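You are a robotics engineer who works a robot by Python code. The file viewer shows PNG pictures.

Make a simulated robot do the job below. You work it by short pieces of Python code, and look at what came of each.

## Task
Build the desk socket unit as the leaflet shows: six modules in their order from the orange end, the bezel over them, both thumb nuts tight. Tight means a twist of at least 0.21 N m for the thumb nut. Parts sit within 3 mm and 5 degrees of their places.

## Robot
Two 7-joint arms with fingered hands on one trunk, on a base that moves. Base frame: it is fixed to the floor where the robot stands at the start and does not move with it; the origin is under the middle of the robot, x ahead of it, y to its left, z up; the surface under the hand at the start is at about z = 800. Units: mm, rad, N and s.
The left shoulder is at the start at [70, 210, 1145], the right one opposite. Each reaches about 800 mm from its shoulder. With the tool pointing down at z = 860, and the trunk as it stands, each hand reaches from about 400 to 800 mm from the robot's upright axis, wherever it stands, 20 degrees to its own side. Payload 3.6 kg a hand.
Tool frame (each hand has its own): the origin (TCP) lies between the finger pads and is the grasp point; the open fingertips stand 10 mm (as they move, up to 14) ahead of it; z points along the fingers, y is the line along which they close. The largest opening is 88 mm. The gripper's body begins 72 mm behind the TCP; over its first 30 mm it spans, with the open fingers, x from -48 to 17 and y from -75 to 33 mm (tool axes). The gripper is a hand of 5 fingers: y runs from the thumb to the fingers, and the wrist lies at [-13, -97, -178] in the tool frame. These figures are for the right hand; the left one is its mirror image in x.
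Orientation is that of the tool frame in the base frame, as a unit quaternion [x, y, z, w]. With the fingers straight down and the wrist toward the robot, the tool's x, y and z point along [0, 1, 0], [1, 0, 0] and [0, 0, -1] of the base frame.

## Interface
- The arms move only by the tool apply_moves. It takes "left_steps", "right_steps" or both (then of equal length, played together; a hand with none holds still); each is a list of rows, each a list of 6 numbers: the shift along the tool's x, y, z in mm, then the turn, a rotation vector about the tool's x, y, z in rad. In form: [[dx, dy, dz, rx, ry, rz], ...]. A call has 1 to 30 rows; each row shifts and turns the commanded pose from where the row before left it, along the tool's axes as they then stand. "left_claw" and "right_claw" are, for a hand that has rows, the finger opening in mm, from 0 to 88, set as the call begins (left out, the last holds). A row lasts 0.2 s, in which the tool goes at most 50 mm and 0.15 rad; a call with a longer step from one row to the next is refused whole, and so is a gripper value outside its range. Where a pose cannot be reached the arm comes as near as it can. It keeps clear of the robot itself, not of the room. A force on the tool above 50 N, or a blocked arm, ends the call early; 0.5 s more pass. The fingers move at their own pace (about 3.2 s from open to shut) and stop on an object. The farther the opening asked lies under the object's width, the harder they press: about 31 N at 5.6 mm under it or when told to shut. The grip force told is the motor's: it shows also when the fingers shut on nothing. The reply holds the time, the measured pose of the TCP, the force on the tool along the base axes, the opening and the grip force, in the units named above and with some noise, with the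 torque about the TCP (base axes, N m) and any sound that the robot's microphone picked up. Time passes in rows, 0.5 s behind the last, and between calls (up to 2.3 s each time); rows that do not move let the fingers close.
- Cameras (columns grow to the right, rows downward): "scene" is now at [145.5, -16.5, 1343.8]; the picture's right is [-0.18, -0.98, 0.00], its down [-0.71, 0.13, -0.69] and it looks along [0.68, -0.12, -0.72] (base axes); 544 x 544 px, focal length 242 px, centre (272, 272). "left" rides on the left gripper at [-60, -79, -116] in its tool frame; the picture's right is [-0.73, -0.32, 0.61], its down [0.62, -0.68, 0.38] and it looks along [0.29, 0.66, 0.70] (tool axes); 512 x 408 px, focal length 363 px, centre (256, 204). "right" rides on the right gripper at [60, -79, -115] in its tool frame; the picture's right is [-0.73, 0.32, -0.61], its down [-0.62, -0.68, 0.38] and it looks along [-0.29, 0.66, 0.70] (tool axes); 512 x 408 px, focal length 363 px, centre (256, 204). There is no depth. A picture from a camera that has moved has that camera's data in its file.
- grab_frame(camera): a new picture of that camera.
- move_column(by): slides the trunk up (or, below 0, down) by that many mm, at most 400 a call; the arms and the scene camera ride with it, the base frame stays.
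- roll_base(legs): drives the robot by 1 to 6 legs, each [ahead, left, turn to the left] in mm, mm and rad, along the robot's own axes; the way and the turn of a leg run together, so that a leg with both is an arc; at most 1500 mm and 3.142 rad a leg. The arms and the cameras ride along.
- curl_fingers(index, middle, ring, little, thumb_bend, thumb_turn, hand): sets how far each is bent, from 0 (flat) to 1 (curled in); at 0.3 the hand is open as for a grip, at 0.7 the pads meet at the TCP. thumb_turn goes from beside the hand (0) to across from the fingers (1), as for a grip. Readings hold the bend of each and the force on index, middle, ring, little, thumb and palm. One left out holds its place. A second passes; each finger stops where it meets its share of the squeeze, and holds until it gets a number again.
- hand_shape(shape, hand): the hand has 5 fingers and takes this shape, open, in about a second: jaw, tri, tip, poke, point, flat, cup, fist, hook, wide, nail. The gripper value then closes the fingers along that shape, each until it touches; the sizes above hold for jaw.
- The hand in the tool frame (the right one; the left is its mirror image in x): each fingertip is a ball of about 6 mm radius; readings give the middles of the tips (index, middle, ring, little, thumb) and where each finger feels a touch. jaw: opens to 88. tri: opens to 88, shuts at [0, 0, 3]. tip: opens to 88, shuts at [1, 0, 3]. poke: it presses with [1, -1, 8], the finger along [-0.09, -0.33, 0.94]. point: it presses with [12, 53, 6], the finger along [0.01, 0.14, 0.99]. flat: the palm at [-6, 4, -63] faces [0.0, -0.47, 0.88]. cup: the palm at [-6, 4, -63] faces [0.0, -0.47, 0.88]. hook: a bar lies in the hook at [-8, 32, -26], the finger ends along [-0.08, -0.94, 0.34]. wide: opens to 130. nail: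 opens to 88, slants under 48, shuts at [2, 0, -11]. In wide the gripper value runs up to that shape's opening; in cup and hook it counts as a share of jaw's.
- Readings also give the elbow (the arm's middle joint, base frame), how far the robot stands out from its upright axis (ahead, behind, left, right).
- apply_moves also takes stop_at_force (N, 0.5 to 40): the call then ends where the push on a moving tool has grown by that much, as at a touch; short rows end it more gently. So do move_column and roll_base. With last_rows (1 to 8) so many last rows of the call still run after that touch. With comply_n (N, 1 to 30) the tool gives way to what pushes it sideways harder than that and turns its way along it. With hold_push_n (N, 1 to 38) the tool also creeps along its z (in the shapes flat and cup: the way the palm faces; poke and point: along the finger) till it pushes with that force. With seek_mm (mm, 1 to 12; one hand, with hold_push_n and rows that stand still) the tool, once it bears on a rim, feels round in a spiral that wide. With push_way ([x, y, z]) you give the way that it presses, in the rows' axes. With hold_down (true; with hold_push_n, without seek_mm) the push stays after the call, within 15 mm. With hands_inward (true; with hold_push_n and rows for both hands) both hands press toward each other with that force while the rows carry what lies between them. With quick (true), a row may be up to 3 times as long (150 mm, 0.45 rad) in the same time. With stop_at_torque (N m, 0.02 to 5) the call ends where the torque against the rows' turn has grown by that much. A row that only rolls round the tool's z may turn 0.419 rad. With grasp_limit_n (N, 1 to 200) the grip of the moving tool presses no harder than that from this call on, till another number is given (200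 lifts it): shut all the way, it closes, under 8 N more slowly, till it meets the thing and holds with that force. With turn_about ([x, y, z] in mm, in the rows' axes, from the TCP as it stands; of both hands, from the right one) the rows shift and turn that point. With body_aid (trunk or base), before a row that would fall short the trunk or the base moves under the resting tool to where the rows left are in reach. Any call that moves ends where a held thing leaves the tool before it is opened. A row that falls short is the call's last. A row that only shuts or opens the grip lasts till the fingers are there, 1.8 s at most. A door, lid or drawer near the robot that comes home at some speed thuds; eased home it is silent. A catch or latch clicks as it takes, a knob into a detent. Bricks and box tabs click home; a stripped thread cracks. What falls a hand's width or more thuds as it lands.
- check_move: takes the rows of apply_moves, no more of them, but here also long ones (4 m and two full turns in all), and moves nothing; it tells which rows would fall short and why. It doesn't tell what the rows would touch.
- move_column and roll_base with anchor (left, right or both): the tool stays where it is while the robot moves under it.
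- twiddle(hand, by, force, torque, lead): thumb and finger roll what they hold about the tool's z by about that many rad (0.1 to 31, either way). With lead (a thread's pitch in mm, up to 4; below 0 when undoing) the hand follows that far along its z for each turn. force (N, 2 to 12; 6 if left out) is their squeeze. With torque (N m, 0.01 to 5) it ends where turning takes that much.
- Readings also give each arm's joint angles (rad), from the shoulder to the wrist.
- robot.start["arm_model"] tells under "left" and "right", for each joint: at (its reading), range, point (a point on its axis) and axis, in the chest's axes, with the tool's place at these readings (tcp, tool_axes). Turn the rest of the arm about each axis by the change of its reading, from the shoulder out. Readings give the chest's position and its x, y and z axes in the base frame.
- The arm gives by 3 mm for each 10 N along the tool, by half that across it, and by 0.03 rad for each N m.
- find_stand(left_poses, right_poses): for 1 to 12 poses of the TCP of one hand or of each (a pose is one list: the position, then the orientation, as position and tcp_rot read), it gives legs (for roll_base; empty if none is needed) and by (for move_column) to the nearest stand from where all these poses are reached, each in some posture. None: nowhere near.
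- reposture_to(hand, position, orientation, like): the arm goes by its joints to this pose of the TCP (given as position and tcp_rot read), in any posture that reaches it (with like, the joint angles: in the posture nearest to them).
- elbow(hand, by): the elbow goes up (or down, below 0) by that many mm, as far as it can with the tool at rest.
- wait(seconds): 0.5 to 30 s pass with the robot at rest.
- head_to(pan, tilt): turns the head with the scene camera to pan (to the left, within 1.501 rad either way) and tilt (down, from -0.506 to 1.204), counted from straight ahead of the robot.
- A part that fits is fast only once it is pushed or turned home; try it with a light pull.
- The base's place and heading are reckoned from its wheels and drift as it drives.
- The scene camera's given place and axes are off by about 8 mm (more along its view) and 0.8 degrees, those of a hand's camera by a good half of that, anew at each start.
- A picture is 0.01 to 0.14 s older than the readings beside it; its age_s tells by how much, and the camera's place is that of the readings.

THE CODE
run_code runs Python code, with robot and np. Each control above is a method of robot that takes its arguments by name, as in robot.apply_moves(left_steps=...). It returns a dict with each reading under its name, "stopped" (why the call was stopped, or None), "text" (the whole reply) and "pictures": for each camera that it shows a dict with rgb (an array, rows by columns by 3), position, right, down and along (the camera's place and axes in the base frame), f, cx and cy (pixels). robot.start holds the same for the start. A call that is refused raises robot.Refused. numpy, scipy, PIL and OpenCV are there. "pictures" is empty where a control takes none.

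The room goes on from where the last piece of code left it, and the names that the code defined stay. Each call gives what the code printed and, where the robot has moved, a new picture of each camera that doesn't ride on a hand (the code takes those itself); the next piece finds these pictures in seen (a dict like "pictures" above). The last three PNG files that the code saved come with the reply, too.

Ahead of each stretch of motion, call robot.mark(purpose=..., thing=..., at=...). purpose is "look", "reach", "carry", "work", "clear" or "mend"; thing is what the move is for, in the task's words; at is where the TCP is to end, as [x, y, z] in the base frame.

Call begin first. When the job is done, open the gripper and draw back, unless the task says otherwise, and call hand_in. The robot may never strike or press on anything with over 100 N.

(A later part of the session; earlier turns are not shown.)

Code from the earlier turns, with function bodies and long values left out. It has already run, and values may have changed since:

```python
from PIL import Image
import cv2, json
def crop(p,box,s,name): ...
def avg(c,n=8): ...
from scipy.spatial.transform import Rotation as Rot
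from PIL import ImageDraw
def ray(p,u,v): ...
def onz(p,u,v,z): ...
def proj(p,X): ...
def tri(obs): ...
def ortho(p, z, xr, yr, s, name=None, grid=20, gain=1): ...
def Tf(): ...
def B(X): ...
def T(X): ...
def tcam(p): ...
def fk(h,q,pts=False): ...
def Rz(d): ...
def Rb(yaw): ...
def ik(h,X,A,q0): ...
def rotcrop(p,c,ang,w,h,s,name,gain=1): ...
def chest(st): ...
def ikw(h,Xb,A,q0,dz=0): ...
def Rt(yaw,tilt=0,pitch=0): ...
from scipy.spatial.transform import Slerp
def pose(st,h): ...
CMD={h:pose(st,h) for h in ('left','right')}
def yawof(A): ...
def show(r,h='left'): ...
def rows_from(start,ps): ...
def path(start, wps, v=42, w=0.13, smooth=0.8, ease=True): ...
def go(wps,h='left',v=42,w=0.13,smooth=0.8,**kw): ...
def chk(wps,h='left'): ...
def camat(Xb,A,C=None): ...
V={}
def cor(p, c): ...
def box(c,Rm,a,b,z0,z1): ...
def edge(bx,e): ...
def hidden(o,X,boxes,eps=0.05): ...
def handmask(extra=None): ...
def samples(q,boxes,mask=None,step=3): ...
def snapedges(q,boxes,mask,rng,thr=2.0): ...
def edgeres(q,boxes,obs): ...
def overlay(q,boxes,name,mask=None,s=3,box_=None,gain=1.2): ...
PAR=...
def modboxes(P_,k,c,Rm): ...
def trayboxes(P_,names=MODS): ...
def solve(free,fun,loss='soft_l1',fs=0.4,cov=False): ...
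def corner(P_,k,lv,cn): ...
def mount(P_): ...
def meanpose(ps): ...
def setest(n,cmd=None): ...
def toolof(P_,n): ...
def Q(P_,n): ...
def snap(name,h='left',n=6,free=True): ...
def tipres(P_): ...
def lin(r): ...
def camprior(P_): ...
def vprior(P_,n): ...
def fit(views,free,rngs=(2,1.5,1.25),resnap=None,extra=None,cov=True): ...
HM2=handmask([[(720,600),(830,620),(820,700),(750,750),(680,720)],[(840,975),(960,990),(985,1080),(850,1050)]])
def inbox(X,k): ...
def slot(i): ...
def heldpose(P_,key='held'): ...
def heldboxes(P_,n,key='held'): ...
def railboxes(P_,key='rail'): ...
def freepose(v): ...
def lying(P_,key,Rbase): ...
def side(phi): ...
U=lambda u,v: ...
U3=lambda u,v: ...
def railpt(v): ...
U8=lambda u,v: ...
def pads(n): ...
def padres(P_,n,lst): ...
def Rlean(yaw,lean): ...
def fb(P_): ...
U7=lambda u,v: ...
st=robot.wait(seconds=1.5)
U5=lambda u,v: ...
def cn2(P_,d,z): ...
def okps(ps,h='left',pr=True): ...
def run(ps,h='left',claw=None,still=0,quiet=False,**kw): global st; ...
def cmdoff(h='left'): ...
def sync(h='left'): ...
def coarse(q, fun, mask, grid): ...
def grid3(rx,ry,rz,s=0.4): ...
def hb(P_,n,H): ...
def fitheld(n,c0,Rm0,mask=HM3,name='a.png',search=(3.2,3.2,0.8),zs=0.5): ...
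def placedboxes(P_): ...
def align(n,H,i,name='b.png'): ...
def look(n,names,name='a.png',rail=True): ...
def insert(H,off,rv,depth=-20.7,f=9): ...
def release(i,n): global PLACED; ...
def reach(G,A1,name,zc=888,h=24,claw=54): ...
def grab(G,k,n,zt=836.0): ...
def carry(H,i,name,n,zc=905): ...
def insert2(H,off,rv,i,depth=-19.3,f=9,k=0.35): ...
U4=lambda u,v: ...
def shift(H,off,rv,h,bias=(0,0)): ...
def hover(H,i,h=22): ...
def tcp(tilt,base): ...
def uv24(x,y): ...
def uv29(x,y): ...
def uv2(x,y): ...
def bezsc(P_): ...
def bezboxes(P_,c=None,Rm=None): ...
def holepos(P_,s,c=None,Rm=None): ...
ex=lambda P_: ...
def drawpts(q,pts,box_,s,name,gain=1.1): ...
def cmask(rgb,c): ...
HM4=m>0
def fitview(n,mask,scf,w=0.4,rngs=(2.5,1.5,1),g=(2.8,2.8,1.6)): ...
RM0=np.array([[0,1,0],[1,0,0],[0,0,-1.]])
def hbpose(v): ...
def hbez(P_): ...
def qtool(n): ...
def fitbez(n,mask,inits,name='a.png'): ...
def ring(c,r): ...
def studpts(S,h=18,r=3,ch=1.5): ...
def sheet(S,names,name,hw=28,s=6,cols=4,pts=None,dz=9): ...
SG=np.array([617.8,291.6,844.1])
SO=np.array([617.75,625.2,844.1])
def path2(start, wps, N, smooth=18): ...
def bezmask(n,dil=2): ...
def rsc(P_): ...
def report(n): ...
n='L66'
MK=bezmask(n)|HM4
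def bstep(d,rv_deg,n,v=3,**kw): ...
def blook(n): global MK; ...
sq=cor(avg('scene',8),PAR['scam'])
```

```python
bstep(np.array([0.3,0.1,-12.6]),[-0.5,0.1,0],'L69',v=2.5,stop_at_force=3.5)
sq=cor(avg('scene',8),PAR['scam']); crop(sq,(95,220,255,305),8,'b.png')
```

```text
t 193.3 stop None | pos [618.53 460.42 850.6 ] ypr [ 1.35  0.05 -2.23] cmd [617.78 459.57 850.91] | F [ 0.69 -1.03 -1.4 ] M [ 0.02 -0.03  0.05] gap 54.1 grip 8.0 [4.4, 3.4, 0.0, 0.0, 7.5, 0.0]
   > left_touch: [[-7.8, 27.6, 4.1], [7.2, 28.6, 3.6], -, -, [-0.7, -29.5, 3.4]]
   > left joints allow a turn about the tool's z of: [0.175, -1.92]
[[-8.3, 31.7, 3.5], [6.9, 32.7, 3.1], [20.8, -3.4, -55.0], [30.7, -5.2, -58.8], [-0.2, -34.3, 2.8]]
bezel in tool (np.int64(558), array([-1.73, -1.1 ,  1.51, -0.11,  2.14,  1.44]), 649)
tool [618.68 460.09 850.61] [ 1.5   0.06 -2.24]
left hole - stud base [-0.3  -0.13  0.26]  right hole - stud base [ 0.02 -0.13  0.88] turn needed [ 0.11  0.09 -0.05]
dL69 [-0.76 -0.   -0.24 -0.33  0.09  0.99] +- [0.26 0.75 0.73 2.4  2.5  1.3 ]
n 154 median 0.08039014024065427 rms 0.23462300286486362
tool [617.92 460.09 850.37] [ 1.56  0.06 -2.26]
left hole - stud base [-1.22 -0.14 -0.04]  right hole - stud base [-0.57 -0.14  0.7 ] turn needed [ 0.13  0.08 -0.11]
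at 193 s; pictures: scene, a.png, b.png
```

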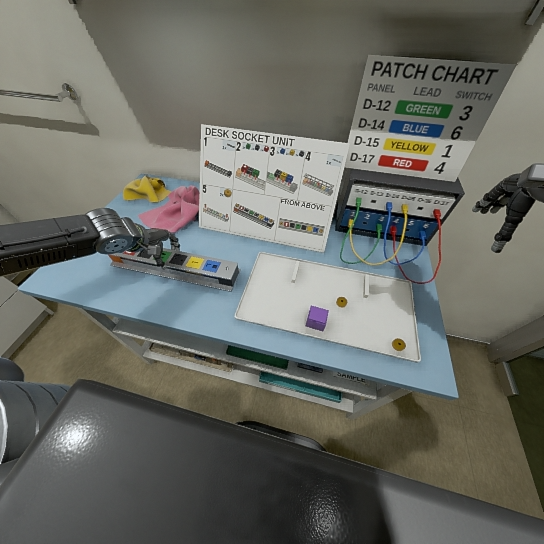

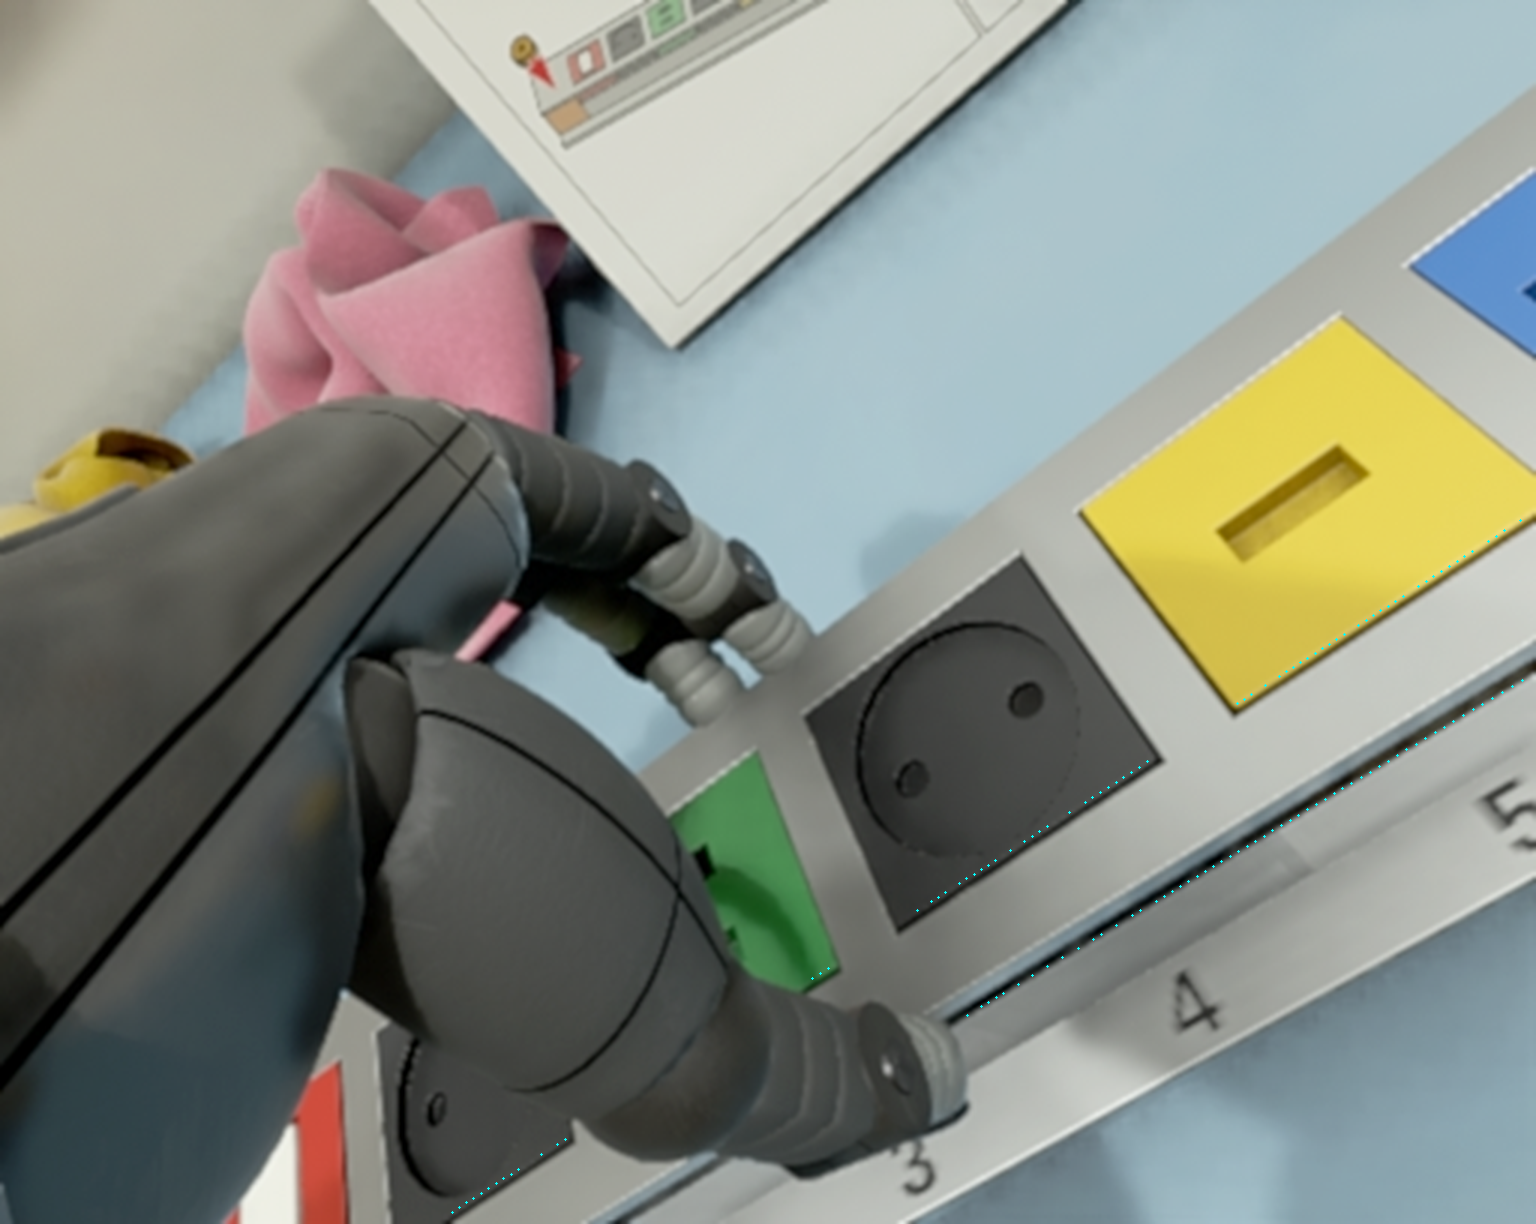

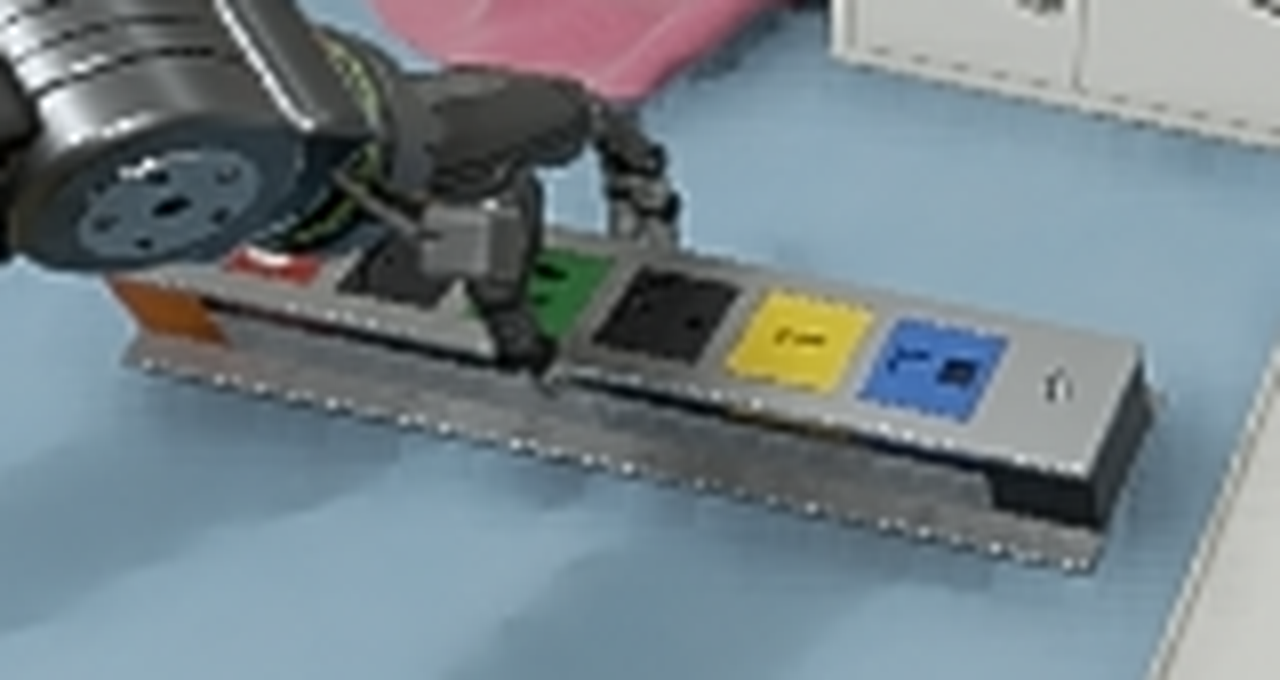

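```python
PAR['ndim']=np.array([26.5,12.]); PAR['nut1']=np.array([613.5,-20.5,818,0.]); PAR['nut2']=np.array([529.5,-154.5,818,0.])
def nutboxes(P_,k,c=None,Rm=None):
    D,H=P_['ndim']
    if c is None: c=P_[k][:3]; Rm=Rz(P_[k][3])
    return {k+'_%d'%j:dict(box(c,Rm@Rz(30*j),D,D*np.tan(np.pi/12),-H,0),edges=[4,5,6,7]) for j in range(6)}
def nutpts(c,Rm):
    D,H=PAR['ndim']; R_=D/2/np.cos(np.pi/12); a=np.radians(15+30*np.arange(13)); P_=np.c_[R_*np.cos(a),R_*np.sin(a),0*a]
    L=np.concatenate([P_[i]+np.linspace(0,1,5)[:,None]*(P_[i+1]-P_[i]) for i in range(12)]); t=np.linspace(0,2*np.pi,20)
    return [(c+(L-[0,0,H])@Rm.T,(255,0,0)),(c+L@Rm.T,(0,255,255)),(c+P_@Rm.T,(0,0,255)),(c+3*np.c_[np.cos(t),np.sin(t),0*t]@Rm.T,(0,255,0))]
def sheet2(c,Rm,names,name,hw=45,s=4,cols=4):
    ims=[]
    for n in names:
        q=Q(PAR,n); u=proj(q,c-[0,0,5]); bx=(int(u[0])-hw,int(u[1])-hw,int(u[0])+hw,int(u[1])+hw); im=drawpts(q,nutpts(c,Rm),bx,s,None); ImageDraw.Draw(im).text((3,3),n+str(bx[:2]),fill=(255,0,0)); ims.append(im)
    w=ims[0].width; W=Image.new('RGB',(w*cols,w*((len(ims)+cols-1)//cols)))
    for i,im in enumerate(ims): W.paste(im,((i%cols)*w,(i//cols)*w))
    W.save(name)
sheet2(PAR['nut1'][:3],Rz(0),['L2','L3','L34','L60','L61','L63','L64','L65'],'a.png')
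sheet2(PAR['nut2'][:3],Rz(0),['L3','L4','L5','L34','L35','L39','L40'],'b.png')
```

```text
at 193 s; pictures: a.png, b.png
```

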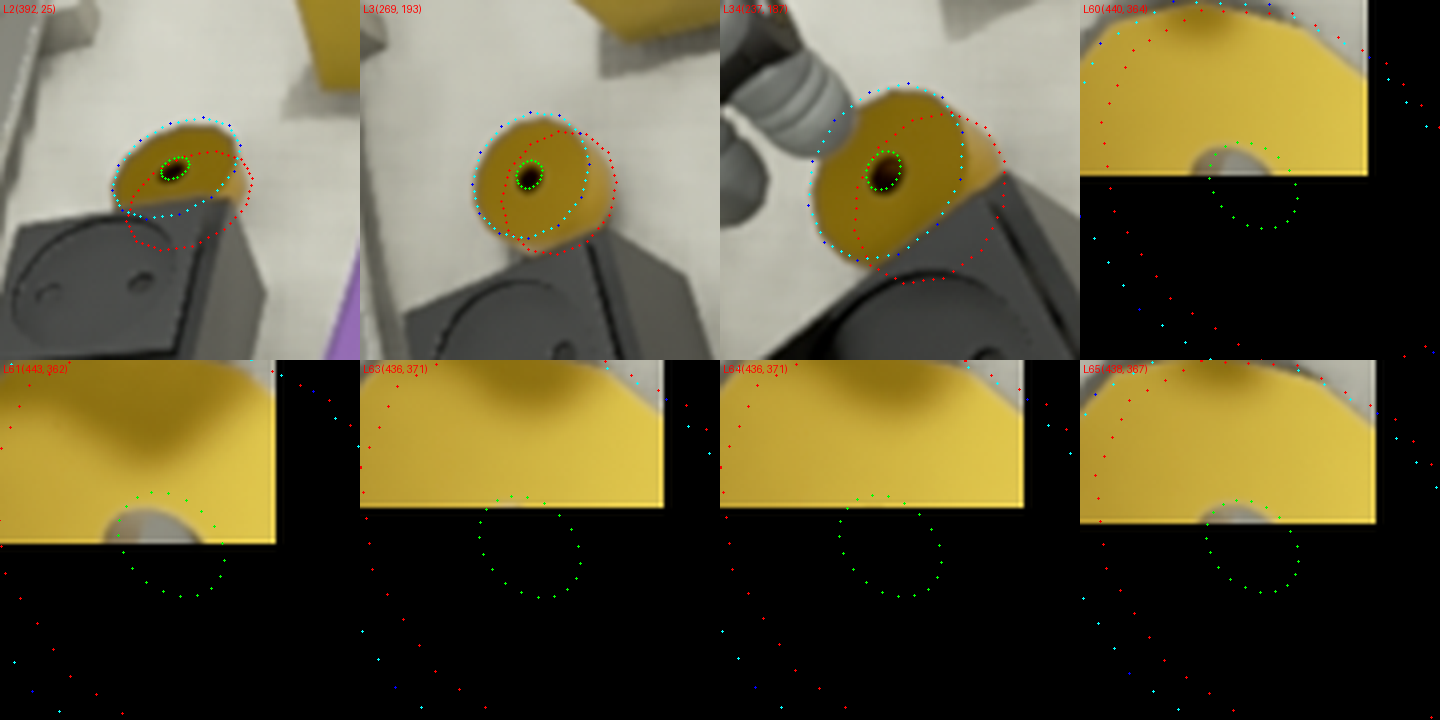

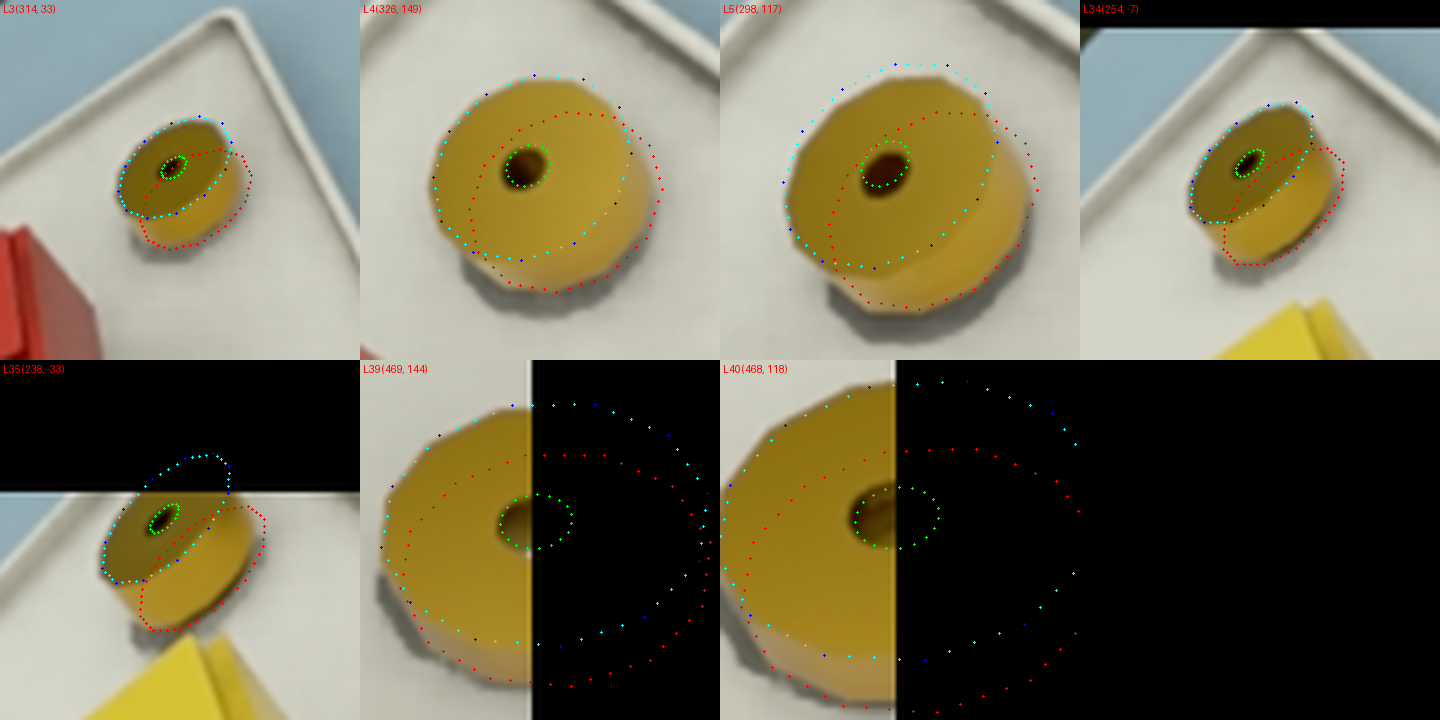

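```python
from scipy.spatial import ConvexHull
def goldpts(q,u0,hw=75,mask=None,darkmin=95):
    rgb=q['rgb'].astype(np.float32); S=4
    x0,y0=max(int(u0[0])-hw,0),max(int(u0[1])-hw,0); sub=rgb[y0:int(u0[1])+hw,x0:int(u0[0])+hw]
    big=cv2.resize(sub,None,fx=S,fy=S,interpolation=cv2.INTER_CUBIC); g=big[...,0]-big[...,2]
    M=((g>55)&(big[...,1]>0.6*big[...,0])).astype(np.uint8); nl,lab=cv2.connectedComponents(M)
    yy,xx=np.nonzero(M); j=np.argmin((xx-(u0[0]-x0)*S)**2+(yy-(u0[1]-y0)*S)**2); M=(lab==lab[yy[j],xx[j]]).astype(np.uint8)
    cs=max(cv2.findContours(M,cv2.RETR_EXTERNAL,cv2.CHAIN_APPROX_NONE)[0],key=len)[:,0][::5].astype(float)
    ctr=cs.mean(0); nn=(cs-ctr)/np.linalg.norm(cs-ctr,axis=1)[:,None]; out=(cs+nn*3*S).round().astype(int)
    ok=(out[:,0]>=0)&(out[:,0]<big.shape[1])&(out[:,1]>=0)&(out[:,1]<big.shape[0]); cs,out,nn=cs[ok],out[ok],nn[ok]
    ok=big[out[:,1],out[:,0]].mean(1)>darkmin; P_=(cs+0.5+nn*0.5)[ok]/S+[x0,y0]
    if mask is not None: P_=P_[~mask[P_[:,1].astype(int),P_[:,0].astype(int)]]
    return P_
def nutverts(P_,c,Rm):
    D,H=P_['ndim']; R_=D/2/np.cos(np.pi/12); a=np.radians(15+30*np.arange(12)); v=np.c_[R_*np.cos(a),R_*np.sin(a),0*a]; return c+np.r_[v,v-[0,0,H]]@Rm.T
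def silres(q,verts,pts):
    eq=ConvexHull(proj(q,verts)).equations; return (pts@eq[:,:2].T+eq[:,2]).max(1)
NV={'nut1':['L2','L3','L34','L60','L61'],'nut2':['L3','L4','L5','L34','L39','L40']}
NO={(k,n):goldpts(Q(PAR,n),proj(Q(PAR,n),PAR[k][:3]),mask=HM2) for k in NV for n in NV[k]}
NH=[('nut1','L2',392+174/4,25+170/4),('nut1','L3',269+(529-360)/4,193+177/4),('nut1','L34',237+(886-720)/4,187+175/4),('nut2','L3',314+172/4,33+168/4),('nut2','L4',326+(524-360)/4,149+168/4),('nut2','L5',298+(885-720)/4,117+175/4),('nut2','L34',254+(1249-1080)/4,-7+164/4)]
best=None
for a1 in (-10,0,10):
  for a2 in (-10,0,10):
    PAR['nut1'][3]=a1; PAR['nut2'][3]=a2
    s=solve(['ndim','nut1','nut2'],lambda P_:np.concatenate([silres(Q(P_,n),nutverts(P_,P_[k][:3],Rz(P_[k][3])),o) for (k,n),o in NO.items()]+[(proj(Q(P_,n),P_[k][:3])-[u,v])*4 for k,n,u,v in NH]),fs=0.7)
    if best is None or s.cost<best[0]: best=(s.cost,{k:PAR[k].copy() for k in ['ndim','nut1','nut2']})
PAR.update(best[1]); print(best)
sheet2(PAR['nut1'][:3],Rz(PAR['nut1'][3]),['L3','L34','L60','L61'],'a.png',hw=60,s=3)
sheet2(PAR['nut2'][:3],Rz(PAR['nut2'][3]),['L4','L5','L39','L40'],'b.png',hw=60,s=3)
cur=T(CMD['left'][0]); A0=CMD['left'][1]
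for yw,yw2 in [(-15,20),(0,30),(-30,30),(-15,45)]:
    G=PAR['nut1'][:3]+[0,0,-1]
    print(yw,yw2); chk([(cur+[0,0,34],A0),(G+[0,0,70],Rb(yw)),(G,Rb(yw)),(G+[0,0,70],Rb(yw)),(SO+[0,0,50],Rb(yw2)),(SO+[0,0,15],Rb(yw2))])
    q=np.array(st['left_joint angles']); print(ikw('left',B(G),Rb(yw),q),ikw('left',B(SO+[0,0,20]),Rb(yw2),q))
print(q)
```

```text
(np.float64(963.2474248255235), {'ndim': array([26.12, 10.57]), 'nut1': array([613.67, -19.01, 818.22,  15.34]), 'nut2': array([ 530.36, -154.5 ,  817.37,  -24.32])})
-15 20
every row is in reach
left fingertips at the last pose, as now bent (base frame): [[827.0, 368.0, 856.0], [828.0, 383.0, 857.0], [791.0, 397.0, 915.0], [790.0, 407.0, 919.0], [761.0, 376.0, 857.0]]
(array([ 1.78, -0.03, -2.29,  1.73,  0.85, -0.89,  1.95]), np.float64(0.005058694416115674)) (array([ 1.8 ,  1.53, -2.13,  1.53,  1.24, -0.65,  0.57]), np.float64(0.001615424990288019))
0 30
every row is in reach
left fingertips at the last pose, as now bent (base frame): [[828.0, 373.0, 856.0], [827.0, 388.0, 857.0], [788.0, 396.0, 915.0], [785.0, 406.0, 919.0], [762.0, 370.0, 857.0]]
(array([ 1.89, -0.22, -2.42,  1.68,  1.06, -0.9 ,  2.23]), np.float64(0.005108599520386914)) (array([ 1.81,  1.52, -2.15,  1.57,  1.07, -0.74,  0.88]), np.float64(0.0013305044583952711))
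-30 30
every row is in reach
left fingertips at the last pose, as now bent (base frame): [[828.0, 373.0, 856.0], [826.0, 388.0, 857.0], [788.0, 396.0, 915.0], [785.0, 406.0, 919.0], [762.0, 370.0, 857.0]]
(array([ 1.65,  0.14, -2.14,  1.74,  0.76, -0.83,  1.57]), np.float64(0.003909181761780852)) (array([ 1.81,  1.52, -2.15,  1.57,  1.07, -0.74,  0.88]), np.float64(0.0013305044583952711))
-15 45
every row is in reach
left fingertips at the last pose, as now bent (base frame): [[828.0, 382.0, 856.0], [822.0, 396.0, 857.0], [783.0, 393.0, 915.0], [778.0, 402.0, 919.0], [764.0, 362.0, 857.0]]
(array([ 1.78, -0.03, -2.29,  1.73,  0.85, -0.89,  1.95]), np.float64(0.005058694416115674)) (array([ 1.9 ,  1.46, -2.26,  1.6 ,  0.94, -0.9 ,  1.26]), np.float64(0.0036890656185117627))
[ 1.76  1.48 -2.15  1.92  1.   -0.64  0.79]
at 193 s; pictures: scene, a.png, b.png
```

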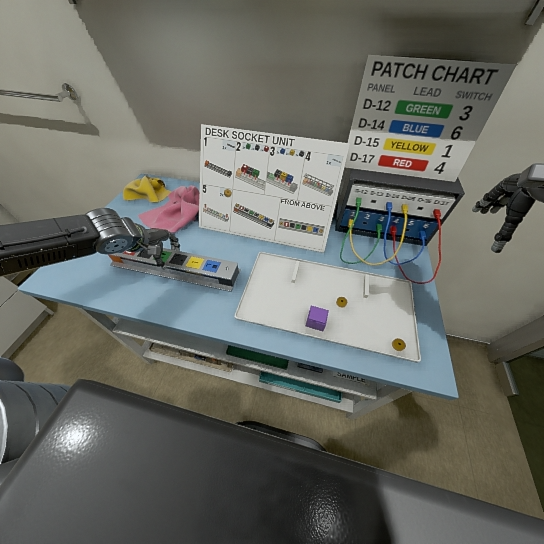

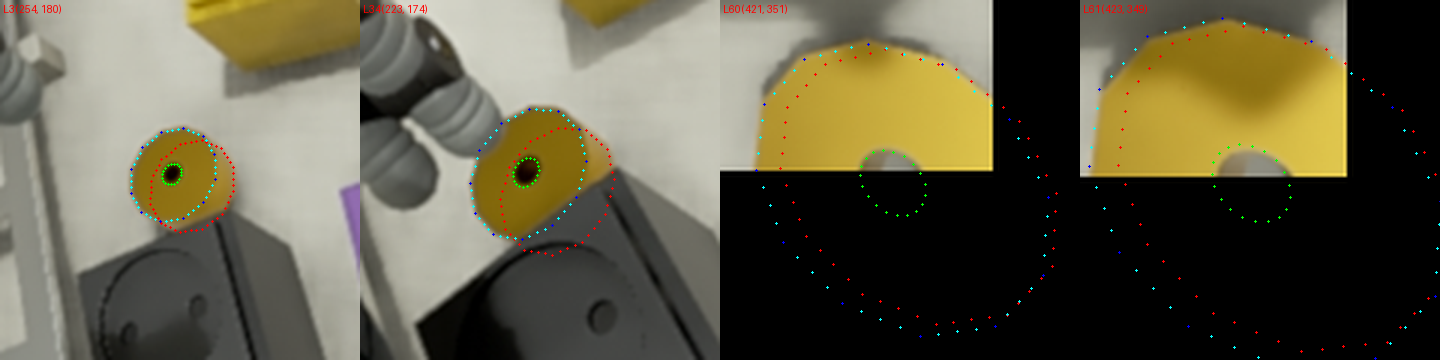

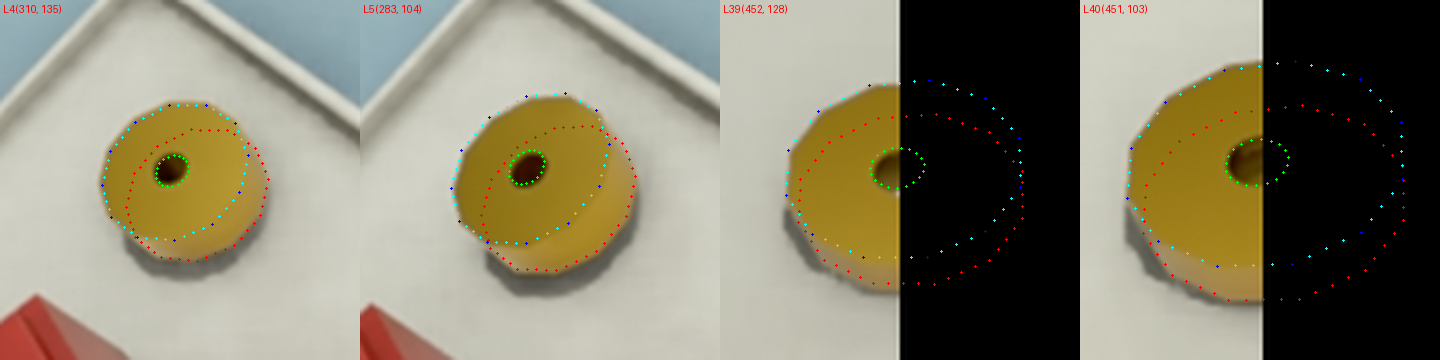

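```python
cur=T(CMD['left'][0]); A0=CMD['left'][1]; up=cur+[0,-6,36]
robot.mark(purpose="clear",thing="bezel",at=list(B(up)))
r=run([CMD['left']]*2+path(CMD['left'],[(cur+[0,0,20],A0),(up,A0)],v=18),claw=72)
G1=PAR['nut1'][:3]+[0,0,-1.5]; A1=Rb(-14.7)
robot.mark(purpose="reach",thing="first thumb nut",at=list(B(G1)))
st=robot.hand_shape(shape='tip',hand='left'); show(st); print(st['left_fingertips'],st['left_bend'])
n='L70'; snap(n); crop(V[n],(0,0,512,408),2.5,'a.png'); print(cmdoff())
```

```text
t 195.8 stop None | pos [616.16 453.49 887.8 ] ypr [ 1.36 -0.05 -2.29] cmd [617.78 453.57 886.91] | F [ 0.55 -0.33  0.3 ] M [ 0.    0.   -0.03] gap 73.1 grip 0.0 [0.0, 0.0, 0.0, 0.0, 0.1, 0.1]
   > left joints allow a turn about the tool's z of: [1.745, -1.571]
t 196.7 stop None | pos [616.25 453.52 887.7 ] ypr [ 1.35  0.05 -2.23] cmd [617.78 453.57 886.91] | F [ 0.26 -0.12  0.  ] M [0.01 0.04 0.02] gap 81.3 grip 0.2 [0.1, 0.0, 0.2, 0.1, 0.0, 0.1]
[[0.2, 48.6, 2.4], [6.9, -3.2, -38.5], [20.7, -5.5, -46.9], [31.3, -6.1, -51.7], [1.4, -49.9, 1.3]] [0.31, 0.92, 0.95, 0.96, 0.33, 0.97]
(array([-0.5 , -0.35,  0.49]), array([0.17, 0.35, 0.32]))
at 197 s; pictures: scene, a.png
```

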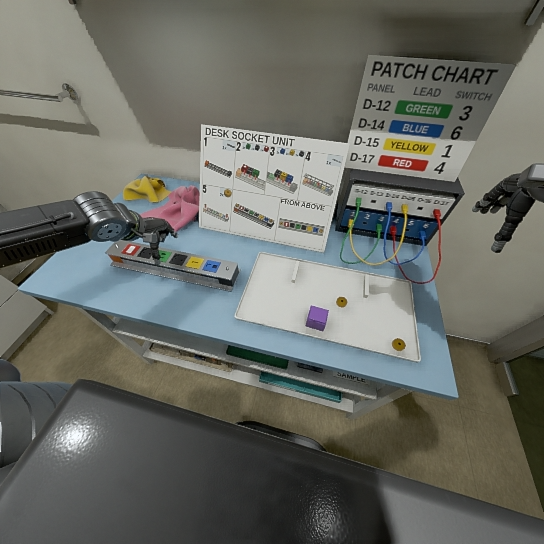

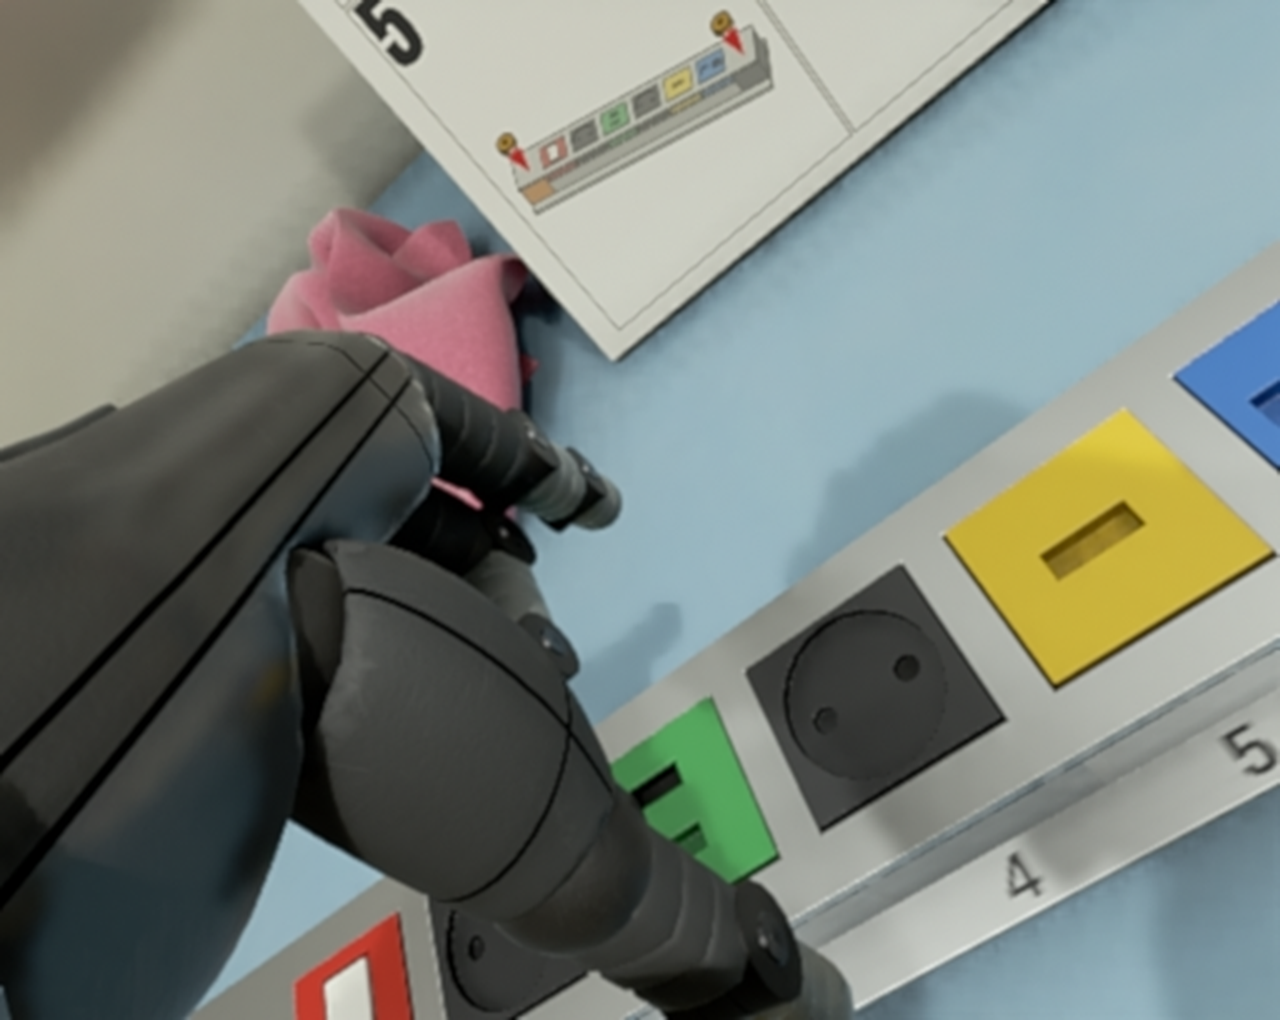

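```python
cur=T(CMD['left'][0]); A0=CMD['left'][1]; sl=Slerp([0,1],Rot.from_matrix([A0,A1]))
wps=[(np.array([616,250,892.]),sl(0.45).as_matrix()),(G1+[0,35,58],sl(0.95).as_matrix()),(G1+[0,0,32],A1),(G1+[0,0,18],A1)]
r=run(path2(CMD['left'],wps,15),claw=38); print(st['left_fingertips'])
n='L71'; snap(n)
drawpts(Q(PAR,n),nutpts(PAR['nut1'][:3],Rz(PAR['nut1'][3])),(150,150,400,408),4.5,'a.png')
```

```text
t 201.1 stop None | pos [611.23 -19.21 836.1 ] ypr [-15.08  -0.11   0.2 ] cmd [613.67 -19.01 834.72] | F [-0.97 -0.56 -0.1 ] M [0.02 0.04 0.02] gap 37.2 grip 0.1 [0.0, 0.0, 0.0, 0.0, 0.0, 0.0]
   > left joints allow a turn about the tool's z of: [0.873, -1.222]
[[0.2, 24.8, 3.8], [6.6, -2.3, -39.9], [20.7, -5.5, -46.9], [31.3, -6.1, -51.7], [-0.1, -26.4, 3.5]]
at 201 s; pictures: scene, a.png
```

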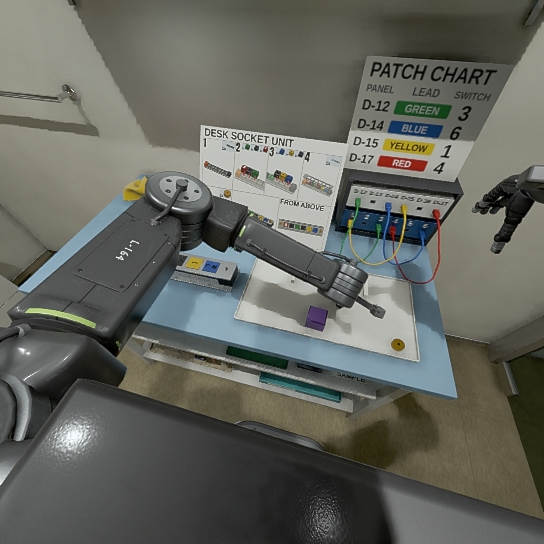

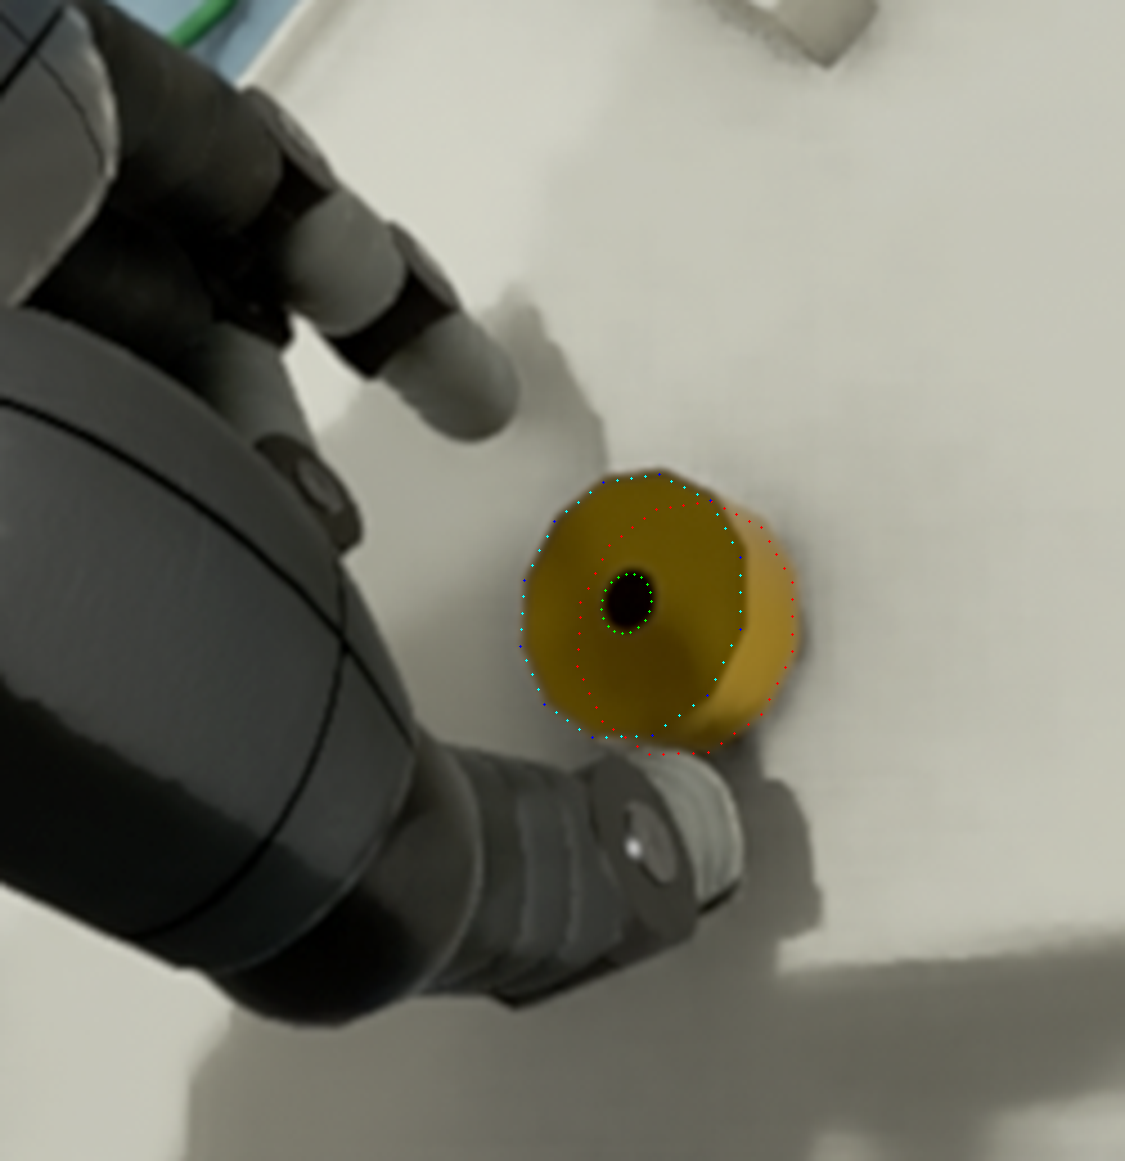

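```python
def holectr(q,u0,r=9):
    rgb=q['rgb'].astype(np.float32); S=4; x0,y0=int(u0[0])-r,int(u0[1])-r
    b=cv2.resize(rgb[y0:y0+2*r+1,x0:x0+2*r+1,0],None,fx=S,fy=S,interpolation=cv2.INTER_CUBIC); lo=np.percentile(b,5); hi=np.percentile(b,65); yy,xx=np.nonzero(b<(lo+hi)/2)
    return np.array([x0+(xx.mean()+.5)/S,y0+(yy.mean()+.5)/S])
def goldmask(q):
    rgb=cv2.GaussianBlur(q['rgb'].astype(np.float32),(0,0),0.7); g=((rgb[...,0]-rgb[...,2])>0.35*rgb[...,0])&(rgb[...,0]>25)&(rgb[...,1]>0.62*rgb[...,0])
    return ~(cv2.dilate(g.astype(np.uint8),np.ones((7,7),np.uint8))>0)
def hnut(P_): return nutboxes(P_,'n',*hbpose(P_['hn']))
def fitnut(n,v0,sd,mask=None,hole=True,name='a.png',rngs=(3,2,1.25,1),dims=False):
    q=qtool(n); v0=np.array(v0,float); PAR['hn']=v0.copy(); M=goldmask(q) if mask is None else goldmask(q)|mask
    hc=None
    if hole is not False:
        hc=holectr(q,holectr(q,proj(q,v0[:3]),14)) if hole is True else np.array(hole)
        solve(['hn'],lambda P_:np.r_[(proj(q,P_['hn'][:3])-hc)*6,(P_['hn']-v0)/sd],loss='linear')
    for rng in rngs:
        o=snapedges(q,hnut(PAR),M,rng)
        solve(['hn']+(['ndim'] if dims else []),lambda P_:np.r_[edgeres(q,hnut(P_),o)*3,lin((P_['hn']-v0)/sd),(proj(q,P_['hn'][:3])-hc)*6 if hc is not None else []],fs=0.8,cov=rng==rngs[-1])
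    if name: drawpts(q,nutpts(*hbpose(PAR['hn'])),(200,190,360,370),6,name,1.4)
    return PAR['hn'].copy()
def nutintool(n,k):
    X,A=toolof(PAR,n); yw=yawof(Tf()@A)[0]; a=PAR[k][3]; a-=30*round((a-yw)/30)
    return np.r_[A.T@(PAR[k][:3]-X),np.degrees(Rot.from_matrix(A.T@Rz(a)@RM0.T).as_rotvec())]
v0=nutintool('L71','nut1'); print(v0,toolof(PAR,'L71')[0])
v=fitnut('L71',v0,np.array([1.5,1.5,0.6,0.2,0.2,3]),dims=True)
```

```text
[ 0.2   1.53 17.84  0.09 -0.1  -0.32] [612.1  -18.84 836.06]
hn [-0.34  1.63 17.87 -0.03 -0.21 -0.63] +- [0.25 0.33 0.58 0.18 0.18 0.86]
ndim [26.74 10.06] +- [0.13 0.16]
n 173 median 0.09013213268068439 rms 0.4666342856419513
at 201 s; pictures: a.png
```

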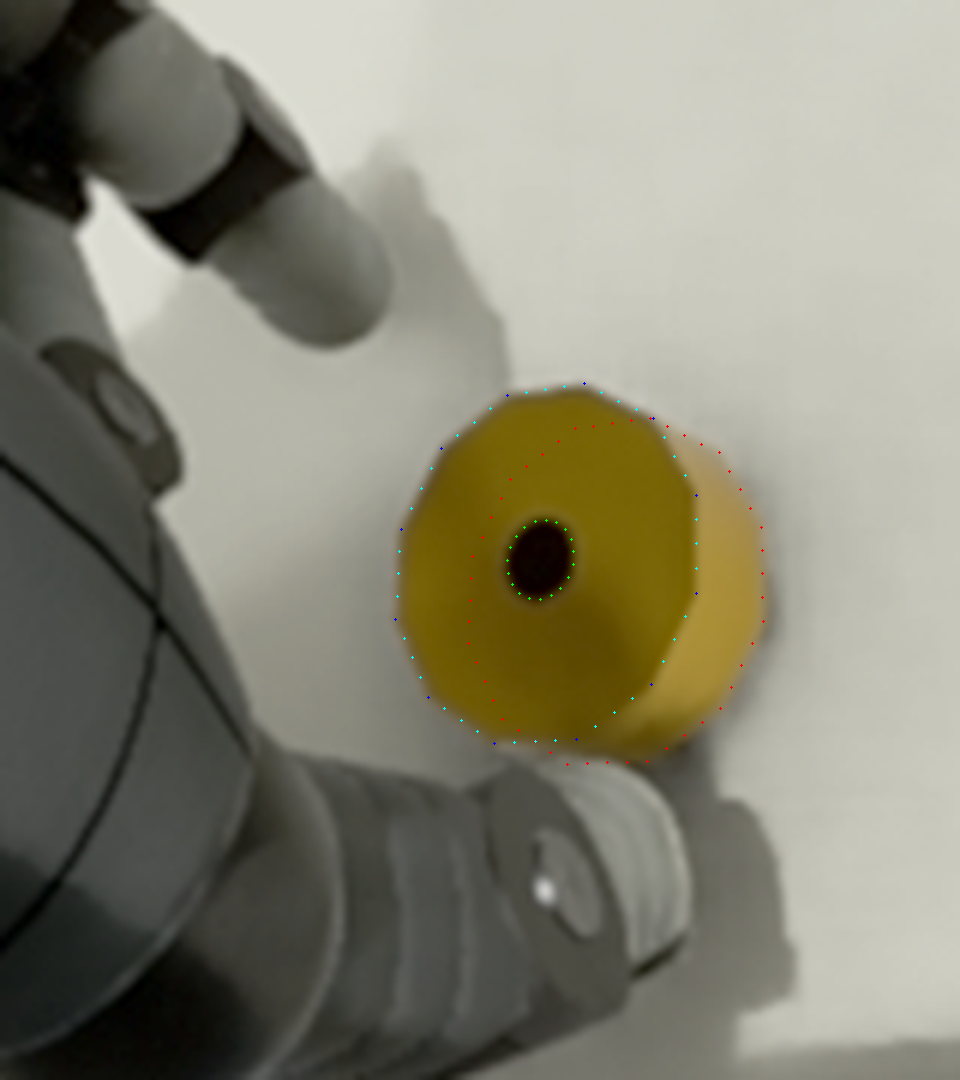

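```python
def tmove(dt):
    X,A=CMD['left']; return T(X+A@np.array(dt,float))
G1=tmove([-0.2,2.0,17.4]); robot.mark(purpose="reach",thing="first thumb nut",at=list(B(G1)))
r=go([(G1,A1)],v=8,claw=33); print(st['left_fingertips'])
n='L72'; snap(n); v0=nutintool(n,'nut1'); print(v0,toolof(PAR,n)[0])
v=fitnut(n,v0,np.array([1.5,1.5,1.0,0.2,0.2,3]))
```

```text
t 202.4 stop None | pos [613.35 -19.18 817.5 ] ypr [-15.08  -0.11   0.2 ] cmd [615.55 -19.71 817.32] | F [ 0.15  0.16 -0.3 ] M [-0.02 -0.02  0.05] gap 32.8 grip 0.1 [0.1, 0.1, 0.0, 0.0, 0.1, 0.1]
   > left joints allow a turn about the tool's z of: [0.873, -1.222]
[[1.0, 22.5, 3.3], [6.6, -2.3, -39.9], [20.7, -5.5, -46.9], [30.8, -6.4, -51.8], [0.3, -23.1, 2.7]]
[ 0.36 -0.28 -1.01  0.09 -0.11 -0.32] [613.85 -19.43 817.21]
hn [-0.56 -0.73 -1.72  0.09 -0.3   0.37] +- [0.1  0.13 0.21 0.17 0.16 0.75]
n 178 median 0.15299381329002074 rms 0.5055877816491025
at 202 s; pictures: scene, a.png
```

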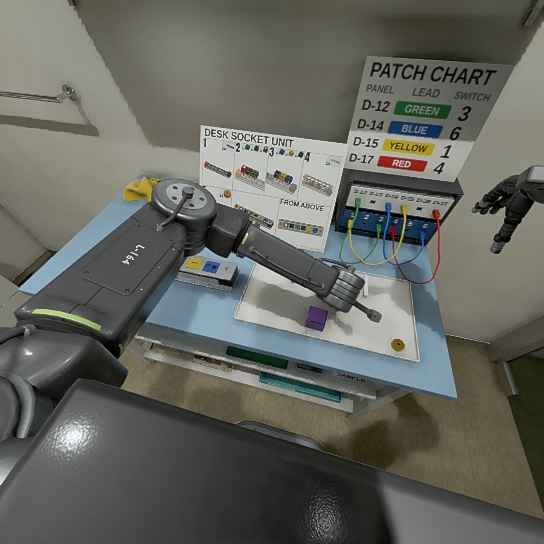

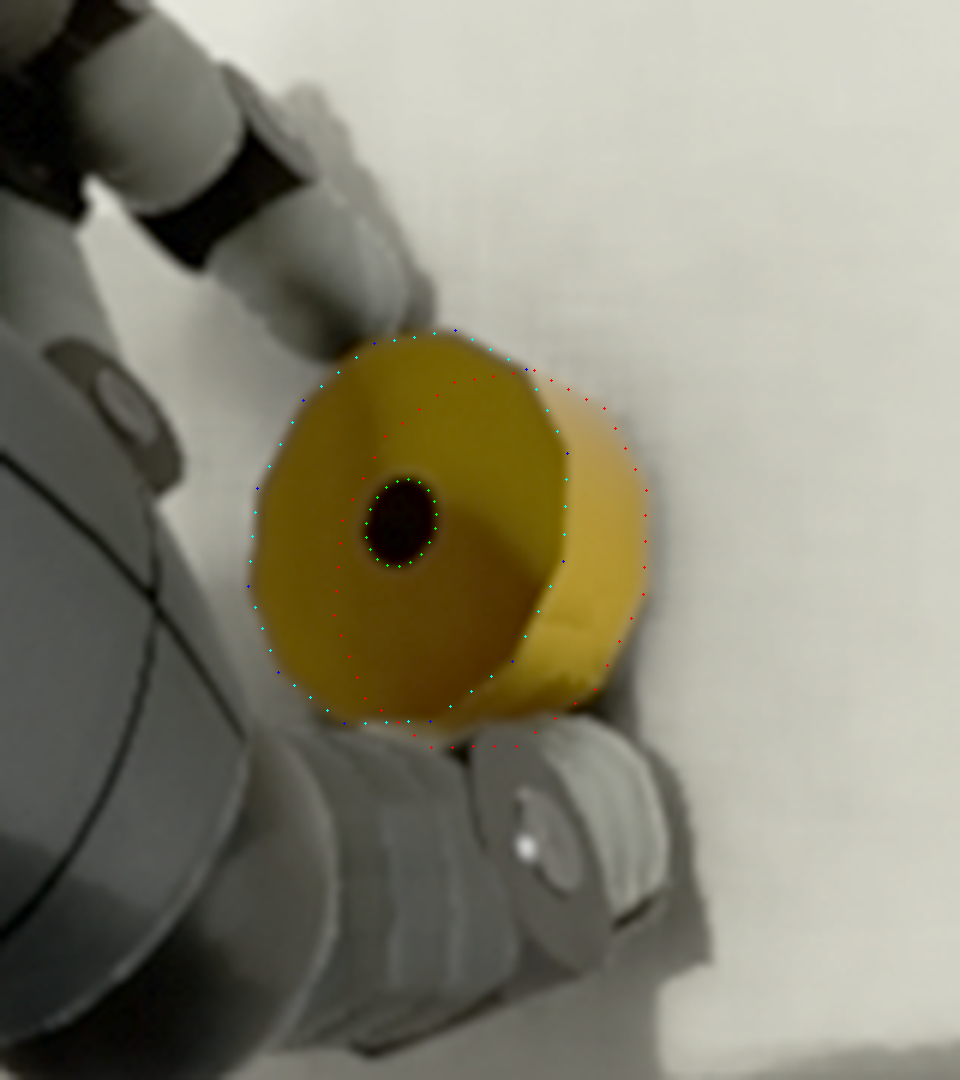

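```python
r=run([],claw=0,still=1,grasp_limit_n=7.8); print(st['left_fingertips'])
n='L73'; snap(n)
v=fitnut(n,v,np.array([1.5,1.5,0.7,2,2,3]))
```

```text
t 203.8 stop None | pos [612.97 -19.32 817.6 ] ypr [-15.08  -0.1   -0.05] cmd [615.55 -19.71 817.32] | F [-0.65  0.61 -0.3 ] M [ 0.   -0.03 -0.01] gap 22.0 grip 7.7 [7.6, 0.1, 0.1, 0.0, 7.7, 0.1]
   > left_mean force: [0.08, 0.01, 0.08]
   > left_touch: [[-0.5, 13.6, 2.0], -, -, -, [0.1, -12.9, 2.6]]
   > right_mean force: [0.21, 0.16, 0.17]
   > left joints allow a turn about the tool's z of: [0.873, -1.222]
[[-0.2, 18.3, 2.9], [7.3, -3.5, -45.5], [21.2, -5.6, -50.7], [30.3, -6.1, -56.0], [-0.2, -16.8, 2.6]]
hn [-0.6  -0.04 -2.44  0.3  -0.8  -0.54] +- [0.13 0.19 0.28 0.39 0.29 0.92]
n 161 median 0.07599459326754864 rms 0.462352018311128
at 204 s; pictures: scene, a.png
```

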